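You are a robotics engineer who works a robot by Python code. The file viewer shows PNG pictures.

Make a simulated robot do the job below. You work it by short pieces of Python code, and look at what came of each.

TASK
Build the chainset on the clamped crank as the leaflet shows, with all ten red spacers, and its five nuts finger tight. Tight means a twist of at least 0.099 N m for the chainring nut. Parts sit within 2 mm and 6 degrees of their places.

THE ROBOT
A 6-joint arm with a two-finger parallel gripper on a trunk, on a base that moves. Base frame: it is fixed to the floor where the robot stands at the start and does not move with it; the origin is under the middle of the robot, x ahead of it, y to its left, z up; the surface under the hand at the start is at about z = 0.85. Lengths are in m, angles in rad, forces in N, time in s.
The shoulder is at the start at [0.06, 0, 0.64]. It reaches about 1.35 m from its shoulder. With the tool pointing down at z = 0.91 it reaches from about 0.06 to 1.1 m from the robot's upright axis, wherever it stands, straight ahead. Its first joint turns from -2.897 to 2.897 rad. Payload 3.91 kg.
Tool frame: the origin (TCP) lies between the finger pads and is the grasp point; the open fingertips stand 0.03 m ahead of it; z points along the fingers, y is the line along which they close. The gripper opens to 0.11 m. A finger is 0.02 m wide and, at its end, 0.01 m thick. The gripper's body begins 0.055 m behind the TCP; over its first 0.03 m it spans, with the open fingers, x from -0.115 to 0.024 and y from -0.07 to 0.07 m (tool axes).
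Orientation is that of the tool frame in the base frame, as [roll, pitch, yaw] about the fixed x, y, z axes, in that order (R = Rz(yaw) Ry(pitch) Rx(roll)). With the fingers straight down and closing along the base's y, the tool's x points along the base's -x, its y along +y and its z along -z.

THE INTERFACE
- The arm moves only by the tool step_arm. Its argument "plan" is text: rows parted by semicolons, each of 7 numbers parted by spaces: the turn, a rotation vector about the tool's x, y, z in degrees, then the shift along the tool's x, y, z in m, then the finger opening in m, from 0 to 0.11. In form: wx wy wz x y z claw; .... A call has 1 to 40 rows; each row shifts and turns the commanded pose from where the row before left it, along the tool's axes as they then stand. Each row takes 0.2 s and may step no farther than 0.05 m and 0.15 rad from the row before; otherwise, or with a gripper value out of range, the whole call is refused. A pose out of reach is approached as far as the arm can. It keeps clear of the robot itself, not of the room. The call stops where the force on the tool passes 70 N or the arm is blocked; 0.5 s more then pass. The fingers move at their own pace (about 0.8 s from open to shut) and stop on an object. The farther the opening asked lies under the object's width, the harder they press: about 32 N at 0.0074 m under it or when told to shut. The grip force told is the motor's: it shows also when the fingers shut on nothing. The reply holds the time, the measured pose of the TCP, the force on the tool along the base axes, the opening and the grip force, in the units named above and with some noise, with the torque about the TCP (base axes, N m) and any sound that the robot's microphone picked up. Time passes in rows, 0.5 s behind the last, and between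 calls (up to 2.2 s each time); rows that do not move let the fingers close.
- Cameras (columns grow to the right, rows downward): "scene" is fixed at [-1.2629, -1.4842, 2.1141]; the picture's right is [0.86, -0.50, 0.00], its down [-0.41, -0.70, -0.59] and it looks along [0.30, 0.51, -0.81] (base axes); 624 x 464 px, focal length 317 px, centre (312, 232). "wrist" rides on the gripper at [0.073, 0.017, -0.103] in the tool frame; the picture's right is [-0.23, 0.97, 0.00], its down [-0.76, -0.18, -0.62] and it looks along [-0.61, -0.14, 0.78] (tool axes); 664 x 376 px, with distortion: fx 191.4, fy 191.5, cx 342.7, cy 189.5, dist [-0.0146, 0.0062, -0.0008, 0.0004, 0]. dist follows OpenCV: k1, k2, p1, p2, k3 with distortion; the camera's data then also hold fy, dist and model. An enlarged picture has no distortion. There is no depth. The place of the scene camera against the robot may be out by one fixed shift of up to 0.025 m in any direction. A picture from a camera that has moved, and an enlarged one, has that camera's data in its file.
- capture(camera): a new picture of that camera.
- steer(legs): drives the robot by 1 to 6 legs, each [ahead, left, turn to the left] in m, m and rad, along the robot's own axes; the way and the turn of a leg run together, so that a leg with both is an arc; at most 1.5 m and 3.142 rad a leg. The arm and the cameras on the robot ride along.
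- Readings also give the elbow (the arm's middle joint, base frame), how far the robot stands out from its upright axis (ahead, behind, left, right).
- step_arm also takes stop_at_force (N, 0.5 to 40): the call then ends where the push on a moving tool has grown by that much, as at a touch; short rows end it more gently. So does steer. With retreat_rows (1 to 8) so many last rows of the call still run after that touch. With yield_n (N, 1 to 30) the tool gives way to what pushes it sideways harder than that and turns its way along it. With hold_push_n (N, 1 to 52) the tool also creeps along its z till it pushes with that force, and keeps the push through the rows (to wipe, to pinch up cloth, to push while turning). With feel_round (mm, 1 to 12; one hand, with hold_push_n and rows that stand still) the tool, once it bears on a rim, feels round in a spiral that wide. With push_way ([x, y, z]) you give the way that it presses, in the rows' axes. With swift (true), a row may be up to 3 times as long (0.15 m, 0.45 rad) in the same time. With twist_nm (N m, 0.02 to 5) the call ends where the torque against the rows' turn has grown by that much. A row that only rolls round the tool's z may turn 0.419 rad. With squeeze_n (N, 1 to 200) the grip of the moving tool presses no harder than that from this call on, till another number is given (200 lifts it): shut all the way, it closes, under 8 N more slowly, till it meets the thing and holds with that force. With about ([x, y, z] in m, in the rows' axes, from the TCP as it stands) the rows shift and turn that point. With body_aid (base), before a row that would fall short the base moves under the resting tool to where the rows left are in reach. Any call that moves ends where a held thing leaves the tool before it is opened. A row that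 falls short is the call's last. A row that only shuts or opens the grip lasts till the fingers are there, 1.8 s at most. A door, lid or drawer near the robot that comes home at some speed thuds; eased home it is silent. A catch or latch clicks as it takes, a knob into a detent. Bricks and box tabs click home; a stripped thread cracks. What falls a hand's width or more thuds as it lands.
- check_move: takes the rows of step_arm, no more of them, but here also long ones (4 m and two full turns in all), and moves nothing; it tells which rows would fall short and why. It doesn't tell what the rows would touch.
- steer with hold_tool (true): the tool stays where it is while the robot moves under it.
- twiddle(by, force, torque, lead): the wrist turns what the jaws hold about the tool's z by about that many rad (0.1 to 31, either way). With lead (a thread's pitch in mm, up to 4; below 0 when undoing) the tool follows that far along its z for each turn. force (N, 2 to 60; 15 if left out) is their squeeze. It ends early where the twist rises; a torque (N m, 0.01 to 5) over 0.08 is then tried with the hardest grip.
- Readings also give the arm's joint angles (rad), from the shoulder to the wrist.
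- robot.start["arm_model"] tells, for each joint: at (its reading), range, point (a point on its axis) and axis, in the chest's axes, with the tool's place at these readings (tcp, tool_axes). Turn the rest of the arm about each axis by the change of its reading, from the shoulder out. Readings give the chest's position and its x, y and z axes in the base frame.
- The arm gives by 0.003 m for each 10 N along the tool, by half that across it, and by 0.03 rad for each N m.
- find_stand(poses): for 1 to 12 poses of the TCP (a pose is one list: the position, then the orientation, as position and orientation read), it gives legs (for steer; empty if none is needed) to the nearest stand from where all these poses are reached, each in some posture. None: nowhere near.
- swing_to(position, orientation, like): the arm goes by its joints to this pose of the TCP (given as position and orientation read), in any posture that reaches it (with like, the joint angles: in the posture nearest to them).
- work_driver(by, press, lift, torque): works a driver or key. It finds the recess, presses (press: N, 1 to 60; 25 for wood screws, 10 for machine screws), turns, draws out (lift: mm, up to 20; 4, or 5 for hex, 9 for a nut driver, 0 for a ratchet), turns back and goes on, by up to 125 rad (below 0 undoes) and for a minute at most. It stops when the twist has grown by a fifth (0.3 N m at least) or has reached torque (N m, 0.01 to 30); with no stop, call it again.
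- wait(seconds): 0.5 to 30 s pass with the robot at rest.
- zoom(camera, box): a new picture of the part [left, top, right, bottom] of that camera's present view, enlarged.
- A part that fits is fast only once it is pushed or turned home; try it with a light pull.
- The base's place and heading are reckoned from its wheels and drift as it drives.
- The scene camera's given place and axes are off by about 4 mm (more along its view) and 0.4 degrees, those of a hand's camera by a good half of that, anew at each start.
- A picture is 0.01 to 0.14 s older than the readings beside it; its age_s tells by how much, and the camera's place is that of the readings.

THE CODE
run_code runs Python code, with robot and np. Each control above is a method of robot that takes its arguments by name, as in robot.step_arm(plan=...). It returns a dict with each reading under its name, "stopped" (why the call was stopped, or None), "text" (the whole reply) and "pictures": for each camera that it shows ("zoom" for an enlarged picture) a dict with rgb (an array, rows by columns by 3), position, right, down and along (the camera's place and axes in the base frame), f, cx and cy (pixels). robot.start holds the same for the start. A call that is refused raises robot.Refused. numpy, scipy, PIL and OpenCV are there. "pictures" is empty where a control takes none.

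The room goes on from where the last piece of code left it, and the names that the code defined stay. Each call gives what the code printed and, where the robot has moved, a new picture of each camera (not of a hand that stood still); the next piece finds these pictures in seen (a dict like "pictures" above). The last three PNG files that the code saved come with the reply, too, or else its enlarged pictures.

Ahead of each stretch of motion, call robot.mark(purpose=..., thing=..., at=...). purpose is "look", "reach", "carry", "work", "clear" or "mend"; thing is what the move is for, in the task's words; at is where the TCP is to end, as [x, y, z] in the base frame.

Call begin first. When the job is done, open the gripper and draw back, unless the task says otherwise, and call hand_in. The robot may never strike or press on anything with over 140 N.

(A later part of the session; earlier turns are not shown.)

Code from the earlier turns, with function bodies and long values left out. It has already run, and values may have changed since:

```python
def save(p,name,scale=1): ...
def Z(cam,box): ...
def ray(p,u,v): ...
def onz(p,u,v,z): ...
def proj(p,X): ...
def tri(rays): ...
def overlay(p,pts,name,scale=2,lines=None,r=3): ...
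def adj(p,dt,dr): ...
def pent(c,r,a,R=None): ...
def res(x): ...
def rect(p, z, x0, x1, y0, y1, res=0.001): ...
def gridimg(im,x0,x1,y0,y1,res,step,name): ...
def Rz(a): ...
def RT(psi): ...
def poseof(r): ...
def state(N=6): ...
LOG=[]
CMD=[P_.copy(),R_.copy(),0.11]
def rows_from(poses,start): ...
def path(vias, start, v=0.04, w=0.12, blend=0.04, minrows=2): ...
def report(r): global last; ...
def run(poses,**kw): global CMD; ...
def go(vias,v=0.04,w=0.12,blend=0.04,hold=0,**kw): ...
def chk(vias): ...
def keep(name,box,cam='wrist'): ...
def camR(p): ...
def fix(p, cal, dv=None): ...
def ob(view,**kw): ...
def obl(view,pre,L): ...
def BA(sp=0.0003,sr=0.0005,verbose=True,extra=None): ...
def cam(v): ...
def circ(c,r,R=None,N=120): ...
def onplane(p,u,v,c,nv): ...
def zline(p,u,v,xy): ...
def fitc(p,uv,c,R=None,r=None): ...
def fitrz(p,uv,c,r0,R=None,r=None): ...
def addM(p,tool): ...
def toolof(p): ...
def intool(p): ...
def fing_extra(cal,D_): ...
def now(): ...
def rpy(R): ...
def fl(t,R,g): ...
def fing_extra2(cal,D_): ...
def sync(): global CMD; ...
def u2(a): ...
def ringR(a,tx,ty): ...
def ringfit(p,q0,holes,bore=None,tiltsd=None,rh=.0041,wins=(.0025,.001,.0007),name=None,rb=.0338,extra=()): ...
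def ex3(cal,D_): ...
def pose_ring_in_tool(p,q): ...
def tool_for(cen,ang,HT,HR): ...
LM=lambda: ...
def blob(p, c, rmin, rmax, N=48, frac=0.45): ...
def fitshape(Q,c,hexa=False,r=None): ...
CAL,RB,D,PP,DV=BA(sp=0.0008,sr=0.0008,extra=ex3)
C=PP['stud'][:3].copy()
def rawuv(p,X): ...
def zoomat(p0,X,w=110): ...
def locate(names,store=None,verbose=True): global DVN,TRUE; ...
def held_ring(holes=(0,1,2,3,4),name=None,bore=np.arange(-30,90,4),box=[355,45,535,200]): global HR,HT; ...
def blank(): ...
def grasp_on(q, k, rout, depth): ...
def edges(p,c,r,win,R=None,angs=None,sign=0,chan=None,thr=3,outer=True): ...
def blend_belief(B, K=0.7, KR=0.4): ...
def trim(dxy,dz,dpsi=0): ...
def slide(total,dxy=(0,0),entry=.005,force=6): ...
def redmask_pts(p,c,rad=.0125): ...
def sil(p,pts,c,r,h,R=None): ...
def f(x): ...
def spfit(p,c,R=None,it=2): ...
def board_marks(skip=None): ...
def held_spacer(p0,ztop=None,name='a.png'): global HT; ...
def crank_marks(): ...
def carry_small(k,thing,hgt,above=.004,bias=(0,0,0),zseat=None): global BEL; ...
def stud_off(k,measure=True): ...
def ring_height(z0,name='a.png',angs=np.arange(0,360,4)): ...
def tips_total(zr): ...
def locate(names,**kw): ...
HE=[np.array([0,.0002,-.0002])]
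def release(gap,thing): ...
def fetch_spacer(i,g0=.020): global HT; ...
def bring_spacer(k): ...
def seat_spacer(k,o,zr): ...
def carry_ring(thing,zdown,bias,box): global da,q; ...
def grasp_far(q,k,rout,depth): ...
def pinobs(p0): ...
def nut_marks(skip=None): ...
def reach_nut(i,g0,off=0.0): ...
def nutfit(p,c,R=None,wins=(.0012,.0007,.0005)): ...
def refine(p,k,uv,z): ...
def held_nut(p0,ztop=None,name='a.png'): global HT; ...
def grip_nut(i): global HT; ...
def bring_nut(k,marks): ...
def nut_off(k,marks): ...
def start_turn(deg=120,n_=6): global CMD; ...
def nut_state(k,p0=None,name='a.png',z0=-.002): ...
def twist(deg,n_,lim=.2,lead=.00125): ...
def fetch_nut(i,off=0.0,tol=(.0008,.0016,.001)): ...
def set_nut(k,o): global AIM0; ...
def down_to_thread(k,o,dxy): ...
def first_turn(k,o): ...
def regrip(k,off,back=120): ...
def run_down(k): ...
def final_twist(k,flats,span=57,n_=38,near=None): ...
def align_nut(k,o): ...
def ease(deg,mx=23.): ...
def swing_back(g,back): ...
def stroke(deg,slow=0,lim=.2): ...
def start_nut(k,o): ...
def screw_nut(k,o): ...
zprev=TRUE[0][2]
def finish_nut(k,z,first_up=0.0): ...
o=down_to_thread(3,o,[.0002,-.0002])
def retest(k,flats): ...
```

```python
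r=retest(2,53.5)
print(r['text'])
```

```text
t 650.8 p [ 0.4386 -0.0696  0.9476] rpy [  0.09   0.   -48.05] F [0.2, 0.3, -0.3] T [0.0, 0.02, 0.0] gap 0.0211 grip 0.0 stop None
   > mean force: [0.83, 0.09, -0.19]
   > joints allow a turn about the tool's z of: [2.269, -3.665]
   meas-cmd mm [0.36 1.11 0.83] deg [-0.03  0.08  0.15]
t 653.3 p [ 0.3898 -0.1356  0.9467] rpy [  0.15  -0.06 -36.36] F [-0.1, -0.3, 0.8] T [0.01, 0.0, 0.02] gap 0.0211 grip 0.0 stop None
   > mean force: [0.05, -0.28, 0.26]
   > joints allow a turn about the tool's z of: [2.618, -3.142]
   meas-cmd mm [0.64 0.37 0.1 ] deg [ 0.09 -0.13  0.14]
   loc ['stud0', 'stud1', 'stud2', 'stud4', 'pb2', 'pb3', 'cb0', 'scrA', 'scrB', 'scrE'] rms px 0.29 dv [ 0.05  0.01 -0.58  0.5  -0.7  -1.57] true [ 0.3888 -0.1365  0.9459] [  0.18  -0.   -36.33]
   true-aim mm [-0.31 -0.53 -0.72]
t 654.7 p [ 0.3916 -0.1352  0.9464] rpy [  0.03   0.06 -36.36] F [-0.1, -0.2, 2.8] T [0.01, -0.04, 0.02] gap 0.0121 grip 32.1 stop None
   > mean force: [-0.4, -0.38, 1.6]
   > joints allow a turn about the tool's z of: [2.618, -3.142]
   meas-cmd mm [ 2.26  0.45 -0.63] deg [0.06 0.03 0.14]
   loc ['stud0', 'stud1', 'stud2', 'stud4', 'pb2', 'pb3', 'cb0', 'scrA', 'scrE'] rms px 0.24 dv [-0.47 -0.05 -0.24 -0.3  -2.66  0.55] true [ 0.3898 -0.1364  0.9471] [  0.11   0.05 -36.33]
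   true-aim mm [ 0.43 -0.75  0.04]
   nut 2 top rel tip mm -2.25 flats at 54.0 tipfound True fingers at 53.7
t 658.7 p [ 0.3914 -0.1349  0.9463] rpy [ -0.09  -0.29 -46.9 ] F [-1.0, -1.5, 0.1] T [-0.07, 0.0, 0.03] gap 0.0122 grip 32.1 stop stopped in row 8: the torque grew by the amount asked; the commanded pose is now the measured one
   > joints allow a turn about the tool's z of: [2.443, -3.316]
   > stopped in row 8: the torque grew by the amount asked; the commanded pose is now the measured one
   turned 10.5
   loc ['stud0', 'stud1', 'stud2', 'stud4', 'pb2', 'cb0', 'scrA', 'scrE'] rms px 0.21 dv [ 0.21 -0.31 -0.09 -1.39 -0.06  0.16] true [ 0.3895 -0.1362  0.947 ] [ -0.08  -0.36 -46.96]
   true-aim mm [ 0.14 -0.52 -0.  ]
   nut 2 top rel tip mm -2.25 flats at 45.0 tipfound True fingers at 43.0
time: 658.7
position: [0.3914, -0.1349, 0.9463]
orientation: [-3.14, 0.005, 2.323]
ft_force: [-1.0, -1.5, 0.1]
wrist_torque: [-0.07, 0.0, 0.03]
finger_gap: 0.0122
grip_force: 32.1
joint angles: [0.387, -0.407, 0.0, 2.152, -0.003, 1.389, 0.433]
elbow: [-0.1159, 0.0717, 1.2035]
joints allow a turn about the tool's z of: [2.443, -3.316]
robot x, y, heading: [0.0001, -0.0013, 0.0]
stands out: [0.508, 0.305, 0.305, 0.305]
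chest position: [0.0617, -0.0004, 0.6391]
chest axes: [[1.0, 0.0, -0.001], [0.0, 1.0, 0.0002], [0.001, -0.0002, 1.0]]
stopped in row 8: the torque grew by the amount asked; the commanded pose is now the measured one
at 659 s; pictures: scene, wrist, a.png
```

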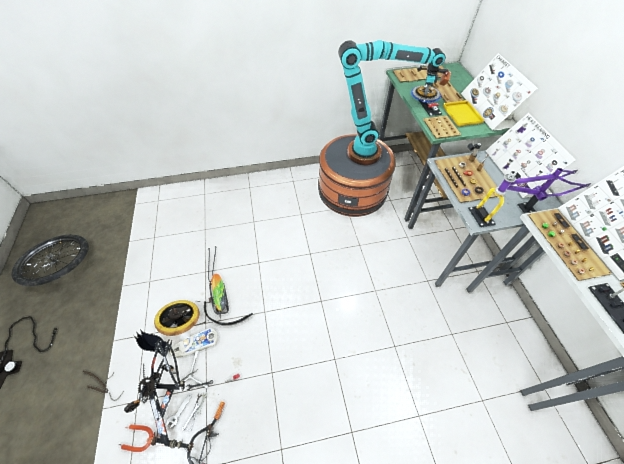

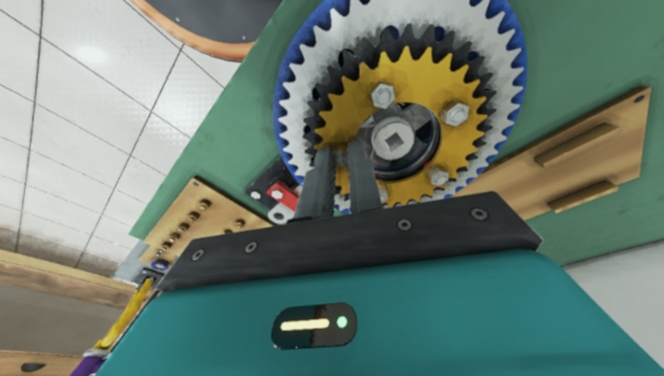

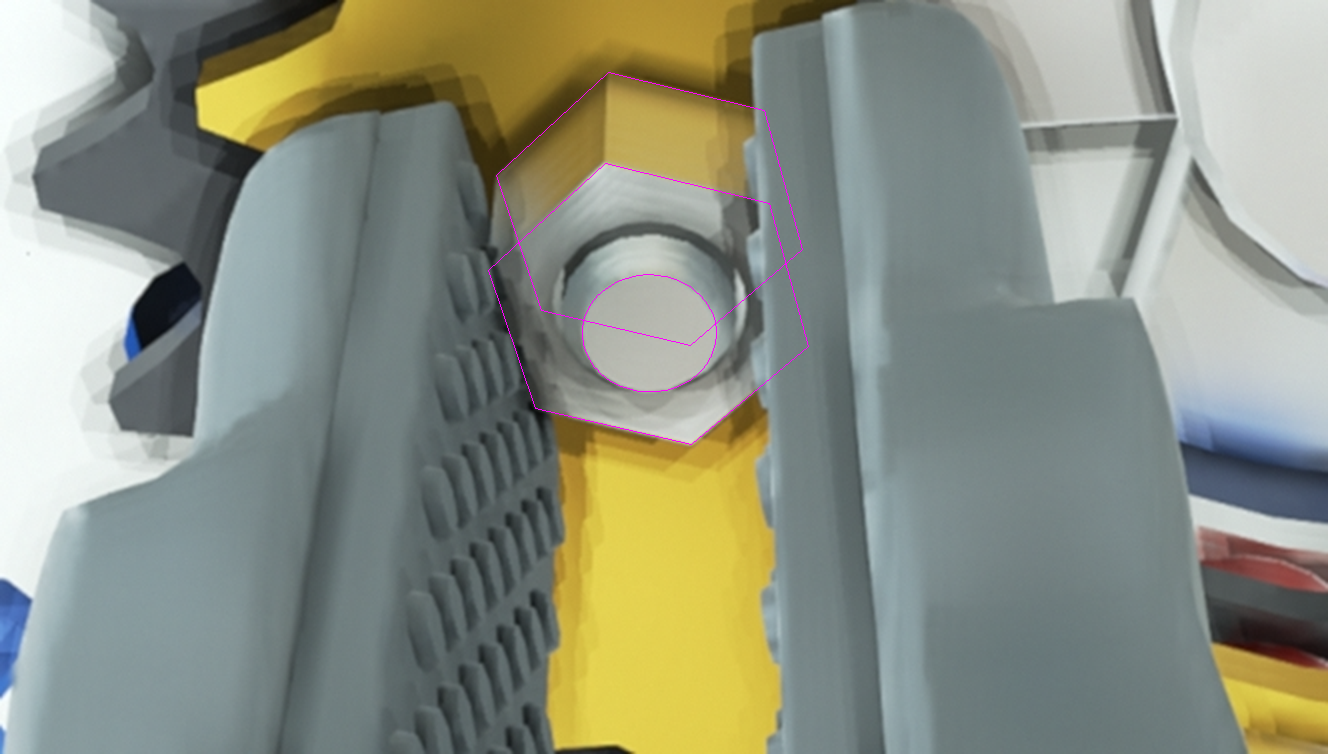

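```python
r=retest(1,49.0)
```

```text
t 659.3 p [ 0.3907 -0.1355  0.9483] rpy [  0.32  -0.29 -46.73] F [-0.4, -0.1, -0.9] T [-0.01, -0.05, -0.01] gap 0.0212 grip 0.0 stop None
   > mean force: [-0.27, -0.51, 0.02]
   > joints allow a turn about the tool's z of: [2.443, -3.316]
   meas-cmd mm [1.21 0.66 1.3 ] deg [ 0.33 -0.25  0.23]
t 661.7 p [ 0.3909 -0.0837  0.9486] rpy [  0.09   0.17 -41.17] F [-0.3, 0.0, -0.3] T [-0.02, 0.03, -0.01] gap 0.0212 grip 0.1 stop None
   > mean force: [-0.1, -0.23, 0.34]
   > joints allow a turn about the tool's z of: [2.443, -3.316]
   meas-cmd mm [1.3  1.72 2.  ] deg [ 0.18  0.07 -0.17]
   loc ['stud0', 'stud1', 'pb2', 'cb0', 'scrA', 'scrB', 'scrE'] rms px 0.28 dv [ 0.26 -0.5  -0.55 -0.06 -0.68  0.48] true [ 0.3897 -0.0848  0.9471] [  0.16   0.16 -41.19]
   true-aim mm [0.14 0.65 0.5 ]
t 663.2 p [ 0.3914 -0.0847  0.946 ] rpy [  0.02   0.17 -41.17] F [-1.5, -1.2, 1.0] T [-0.04, 0.01, 0.03] gap 0.0121 grip 31.9 stop None
   > mean force: [-0.5, -0.8, 0.54]
   > joints allow a turn about the tool's z of: [2.443, -3.316]
   meas-cmd mm [ 1.89  1.11 -0.3 ] deg [ 0.13  0.11 -0.17]
   loc ['stud0', 'stud1', 'pb2', 'cb0', 'scrA', 'scrE'] rms px 0.23 dv [-0.35  0.05  0.01 -0.31 -0.03 -0.06] true [ 0.3898 -0.0855  0.9466] [  0.05   0.2  -41.19]
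   true-aim mm [0.32 0.29 0.34]
   nut 1 top rel tip mm -2.25 flats at 49.0 tipfound True fingers at 48.8
t 665.9 p [ 0.3914 -0.0845  0.9459] rpy [ -0.15  -0.   -48.16] F [-0.4, -1.7, 0.3] T [-0.09, 0.08, 0.1] gap 0.0122 grip 32.3 stop stopped in row 6: the torque grew by the amount asked; the commanded pose is now the measured one
   > joints allow a turn about the tool's z of: [2.269, -3.491]
   > stopped in row 6: the torque grew by the amount asked; the commanded pose is now the measured one
   turned 7.0
   loc ['stud0', 'stud1', 'pb2', 'cb0', 'scrA', 'scrE'] rms px 0.23 dv [ 0.24  0.62  0.75 -0.15 -0.82 -0.75] true [ 0.3898 -0.0854  0.9466] [ -0.11  -0.05 -48.3 ]
   true-aim mm [0.24 0.39 0.37]
   nut 1 top rel tip mm -2.35 flats at 42.0 tipfound True fingers at 41.7
at 666 s; pictures: scene, wrist, a.png
```

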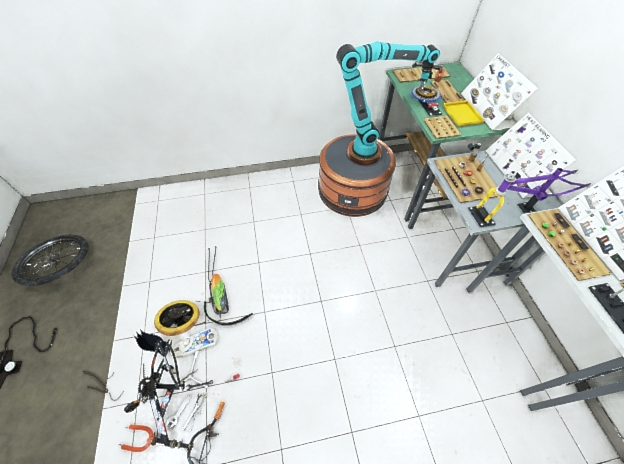

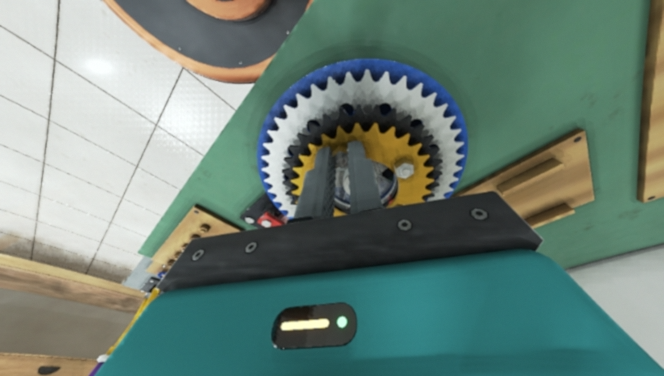

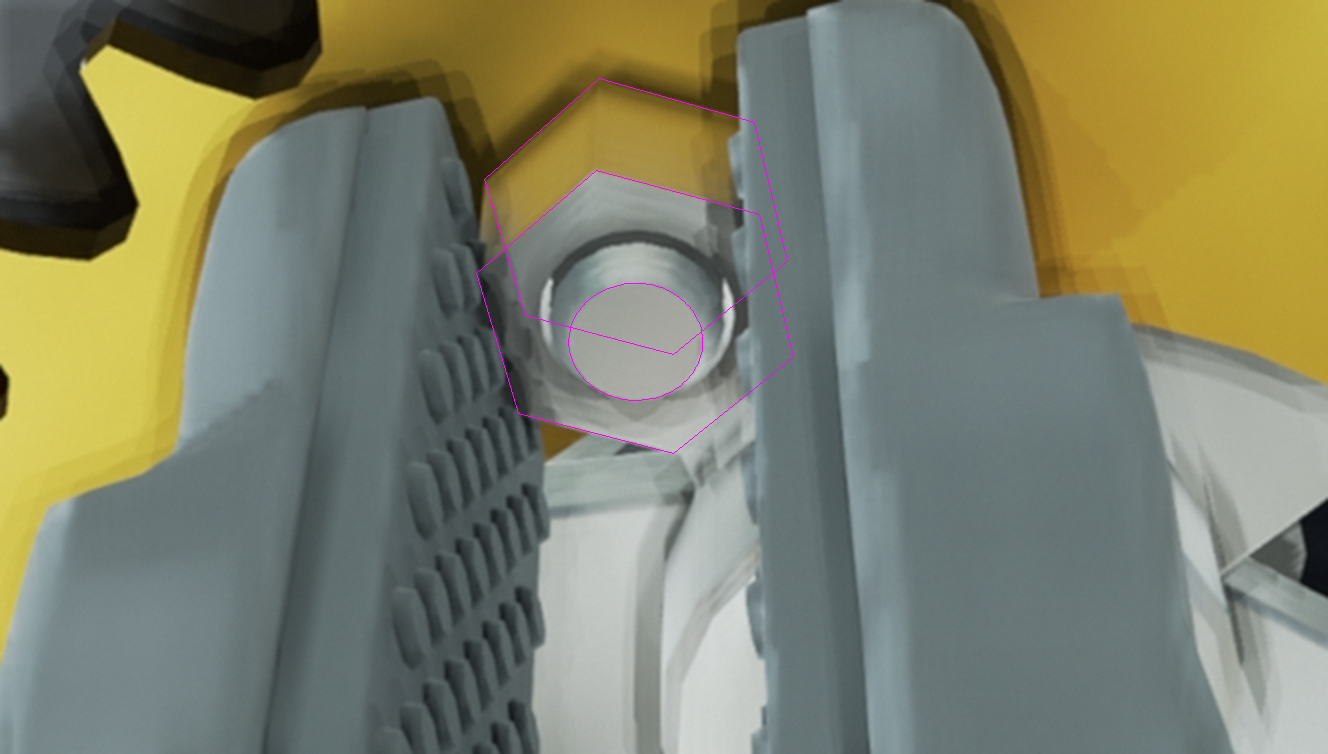

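```python
r=retest(4,46.0)
```

```text
t 666.5 p [ 0.3914 -0.0845  0.9463] rpy [ -0.26   0.   -48.16] F [0.9, -0.2, -0.4] T [0.01, 0.01, 0.0] gap 0.0212 grip 0.1 stop None
   > mean force: [0.01, -0.33, -0.34]
   > joints allow a turn about the tool's z of: [2.269, -3.491]
   meas-cmd mm [ 1.64  0.92 -0.34] deg [-0.06  0.14  0.14]
t 668.9 p [ 0.4687 -0.1097  0.9474] rpy [  0.15   0.06 -43.92] F [-1.1, -0.7, -0.1] T [0.01, 0.01, 0.0] gap 0.0205 grip 0.1 stop None
   > mean force: [0.09, 0.02, -0.36]
   > joints allow a turn about the tool's z of: [2.443, -3.491]
   meas-cmd mm [1.54 1.67 0.8 ] deg [ 0.15 -0.06  0.08]
   loc ['stud0', 'stud1', 'stud2', 'stud3', 'stud4', 'pb2', 'pb3', 'cb0', 'cb1', 'scrA', 'scrB', 'scrE'] rms px 0.34 dv [-0.86  0.11  1.06  0.15 -1.84 -1.37] true [ 0.4672 -0.1104  0.9474] [  0.09   0.16 -43.98]
   true-aim mm [0.07 0.95 0.83]
t 670.4 p [ 0.4686 -0.1105  0.9456] rpy [  0.03   0.11 -43.92] F [-1.2, -2.9, -0.5] T [-0.05, 0.0, 0.04] gap 0.0121 grip 32.5 stop None
   > mean force: [-0.79, -1.54, 0.0]
   > joints allow a turn about the tool's z of: [2.443, -3.491]
   meas-cmd mm [ 1.49  1.44 -0.5 ] deg [0.1  0.06 0.08]
   loc ['stud0', 'stud1', 'stud2', 'stud3', 'pb2', 'pb3', 'cb0', 'cb1', 'scrA', 'scrB', 'scrE'] rms px 0.34 dv [-0.08  0.8  -0.57 -0.08  0.26  0.37] true [ 0.4677 -0.1117  0.9466] [ -0.03   0.23 -43.98]
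   true-aim mm [0.56 0.23 0.45]
   nut 4 top rel tip mm -2.25 flats at 45.5 tipfound True fingers at 46.0
t 672.9 p [ 0.4684 -0.1105  0.9456] rpy [  0.15   0.   -49.77] F [0.7, -0.9, 1.0] T [-0.02, -0.01, -0.01] gap 0.0122 grip 31.6 stop stopped in row 5: the torque grew by the amount asked; the commanded pose is now the measured one
   > joints allow a turn about the tool's z of: [2.269, -3.491]
   > stopped in row 5: the torque grew by the amount asked; the commanded pose is now the measured one
   turned 5.9
   loc ['stud0', 'stud1', 'stud2', 'stud3', 'stud4', 'pb2', 'pb3', 'cb0', 'cb1', 'scrA', 'scrB', 'scrE'] rms px 0.28 dv [-0.52 -0.87 -0.03 -0.59 -0.39 -1.4 ] true [ 0.4675 -0.1117  0.9465] [  0.12   0.08 -49.85]
   true-aim mm [0.36 0.22 0.45]
   nut 4 top rel tip mm -2.3 flats at 41.5 tipfound False fingers at 40.2
at 673 s; pictures: scene, wrist, a.png
```

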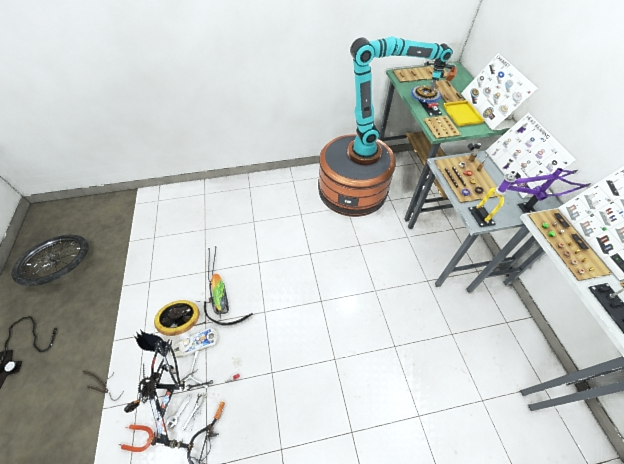

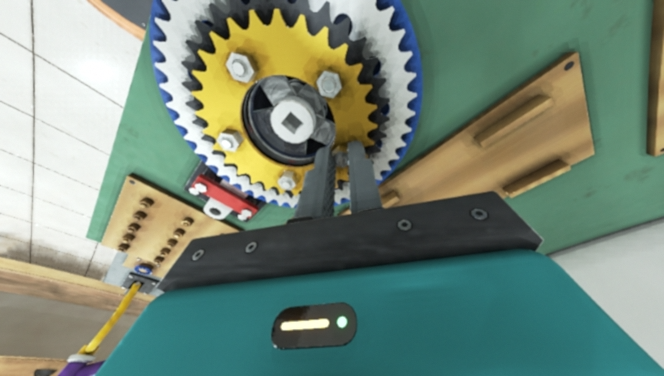

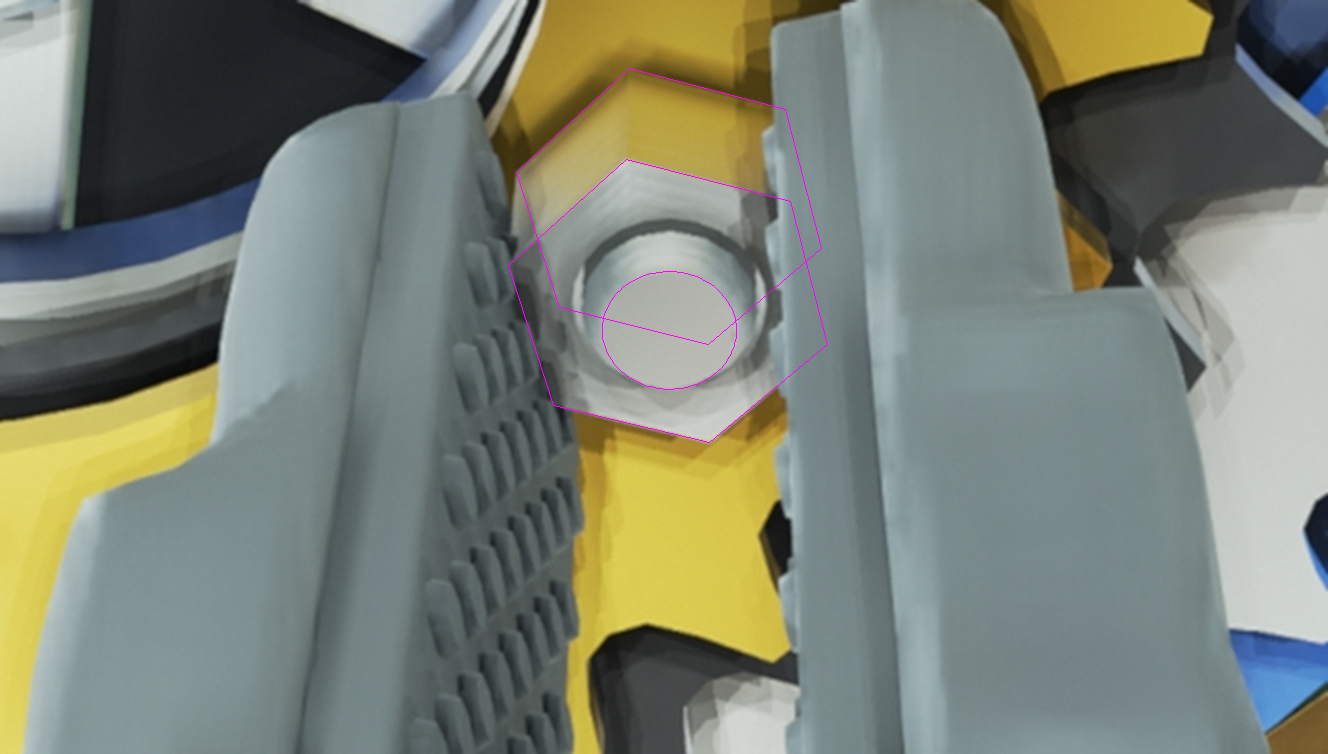

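```python
t,R=CMD[0].copy(),CMD[1].copy()
end=np.r_[t[:2],1.09]
robot.mark(purpose='clear',thing='chainring nut',at=end.tolist())
r=run([(t,R,.021)])
r=go([(np.r_[t[:2],.975],R,.023),(np.r_[t[:2],1.0],R,.04),(end,R,.08)],hold=2)
print(r['text'])
p0=robot.capture(camera='wrist')['pictures']['wrist']
print(proj(p0,C))
```

```text
t 673.4 p [ 0.4678 -0.1104  0.9461] rpy [  0.03   0.   -49.71] F [-0.2, -0.1, -0.1] T [0.0, 0.02, -0.02] gap 0.0214 grip 0.1 stop None
   > mean force: [0.03, -0.5, 0.01]
   > joints allow a turn about the tool's z of: [2.269, -3.491]
   meas-cmd mm [ 0.32  1.31 -0.44] deg [-0.11  0.01  0.14]
t 675.5 p [ 0.4682 -0.1115  1.0898] rpy [  0.15  -0.06 -49.71] F [-0.2, -0.3, -0.2] T [0.01, 0.01, -0.02] gap 0.08 grip 0.0 stop None
   > mean force: [0.1, 0.0, 0.36]
   > joints allow a turn about the tool's z of: [2.269, -3.491]
   meas-cmd mm [ 0.72  0.21 -0.2 ] deg [-0.08 -0.11  0.14]
time: 675.5
position: [0.4682, -0.1115, 1.0898]
orientation: [3.139, 0.001, 2.274]
ft_force: [-0.2, -0.3, -0.2]
mean force: [0.1, 0.0, 0.36]
wrist_torque: [0.01, 0.01, -0.02]
finger_gap: 0.08
grip_force: 0.0
joint angles: [0.267, -0.284, 0.0, 1.805, 0.002, 1.62, 0.6]
elbow: [-0.0571, 0.0316, 1.2227]
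joints allow a turn about the tool's z of: [2.269, -3.491]
robot x, y, heading: [0.0002, -0.0013, 0.0]
stands out: [0.585, 0.305, 0.305, 0.305]
chest position: [0.0621, -0.0004, 0.6391]
chest axes: [[1.0, 0.0, -0.0016], [0.0, 1.0, 0.0002], [0.0016, -0.0002, 1.0]]
[312.2166  90.4997]
at 676 s; pictures: scene, wrist
```

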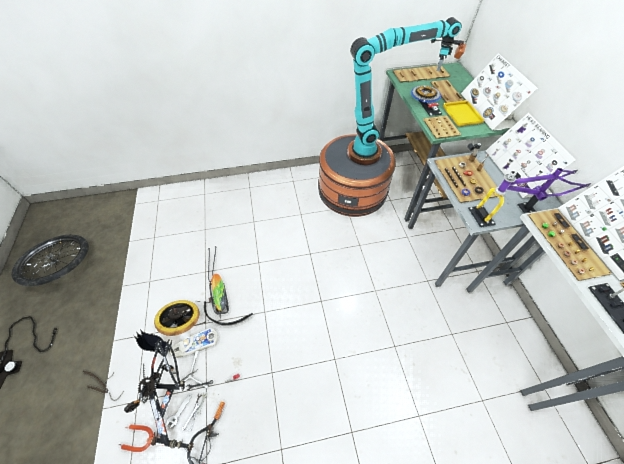

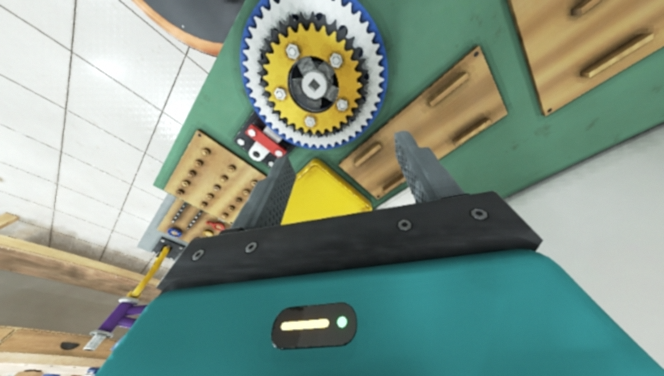

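```python
a=robot.zoom(camera='wrist',box=[215,0,415,170])['pictures']['zoom']
b=robot.zoom(camera='scene',box=[385,55,505,145])['pictures']['zoom']
c=robot.zoom(camera='scene',box=[455,48,545,135])['pictures']['zoom']
from PIL import Image
for n,p in (('f1.png',a),('f2.png',b),('f3.png',c)):
    im=Image.fromarray(np.asarray(p['rgb']).astype('uint8'));im=im.resize((im.width*2,im.height*2),Image.LANCZOS);im.save(n)
```

```text
at 676 s; pictures: f1.png, f2.png, f3.png
```

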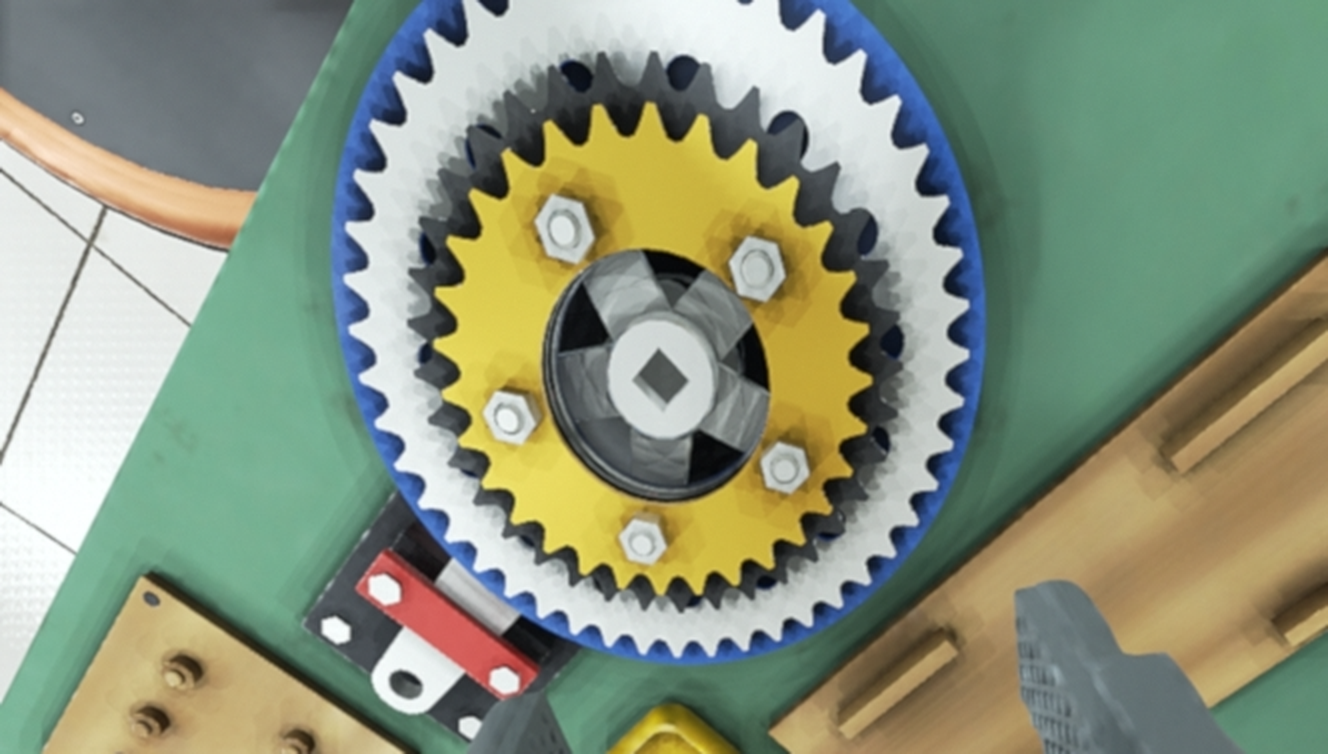

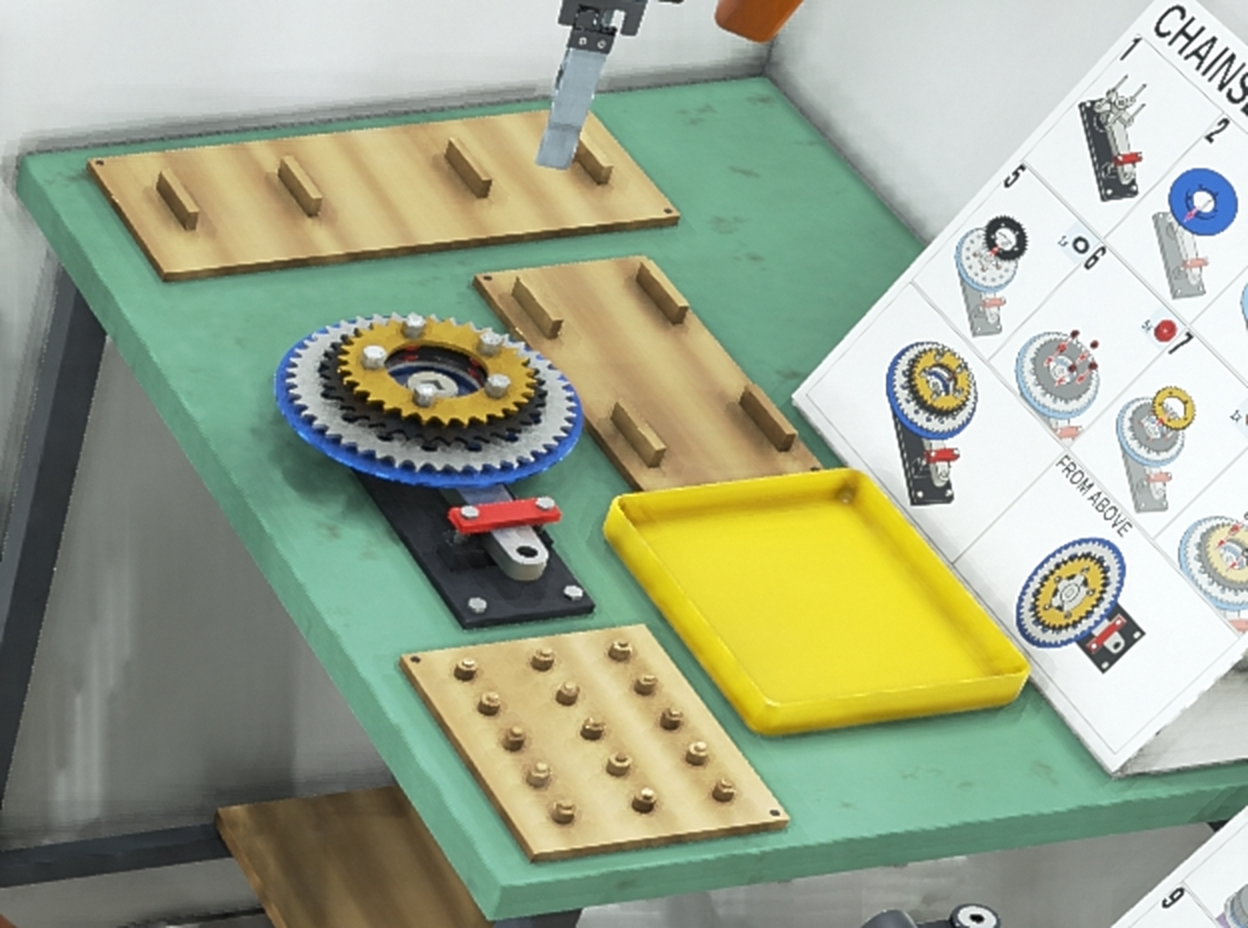

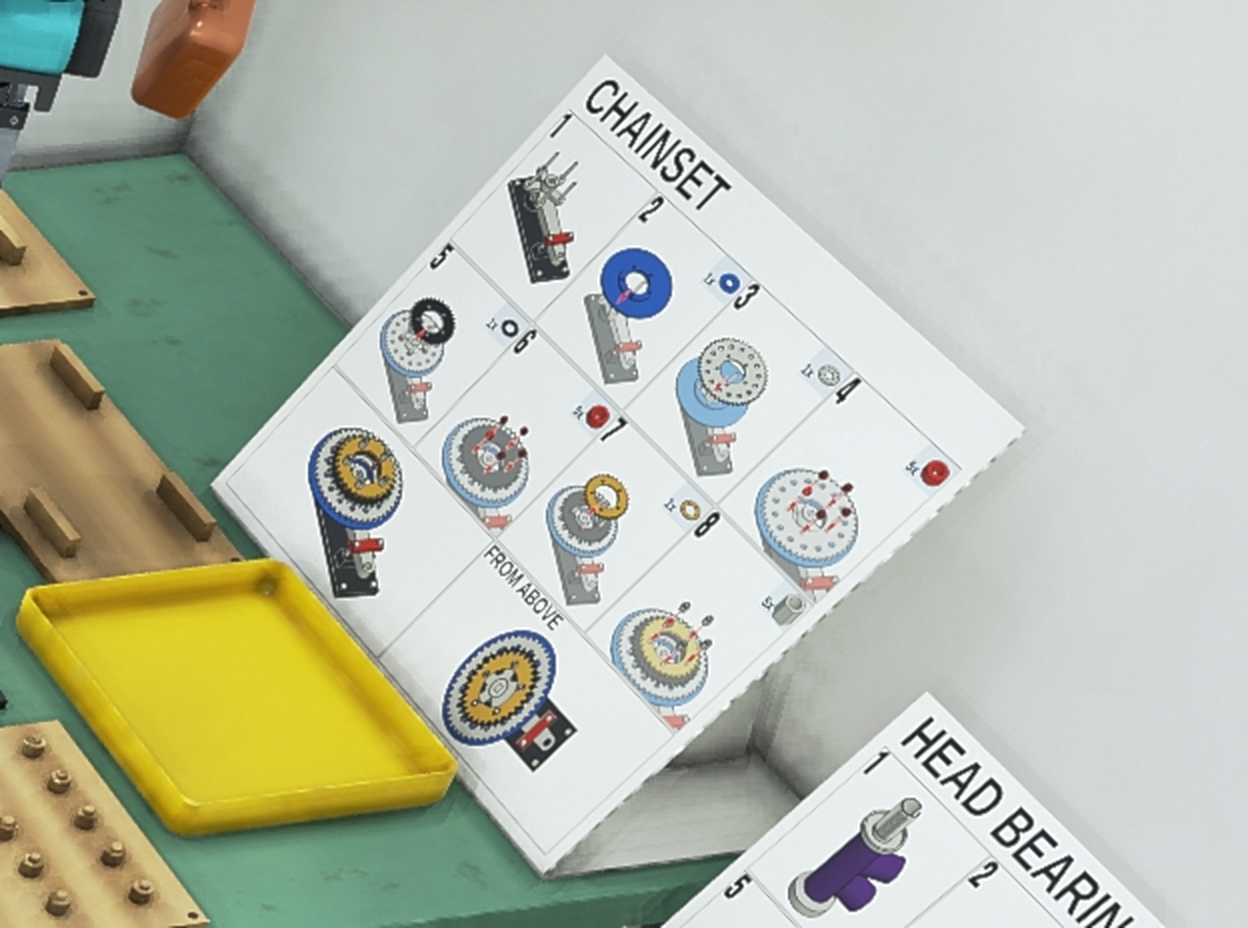

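Request:
hand_in()

```text
Handed in.
```

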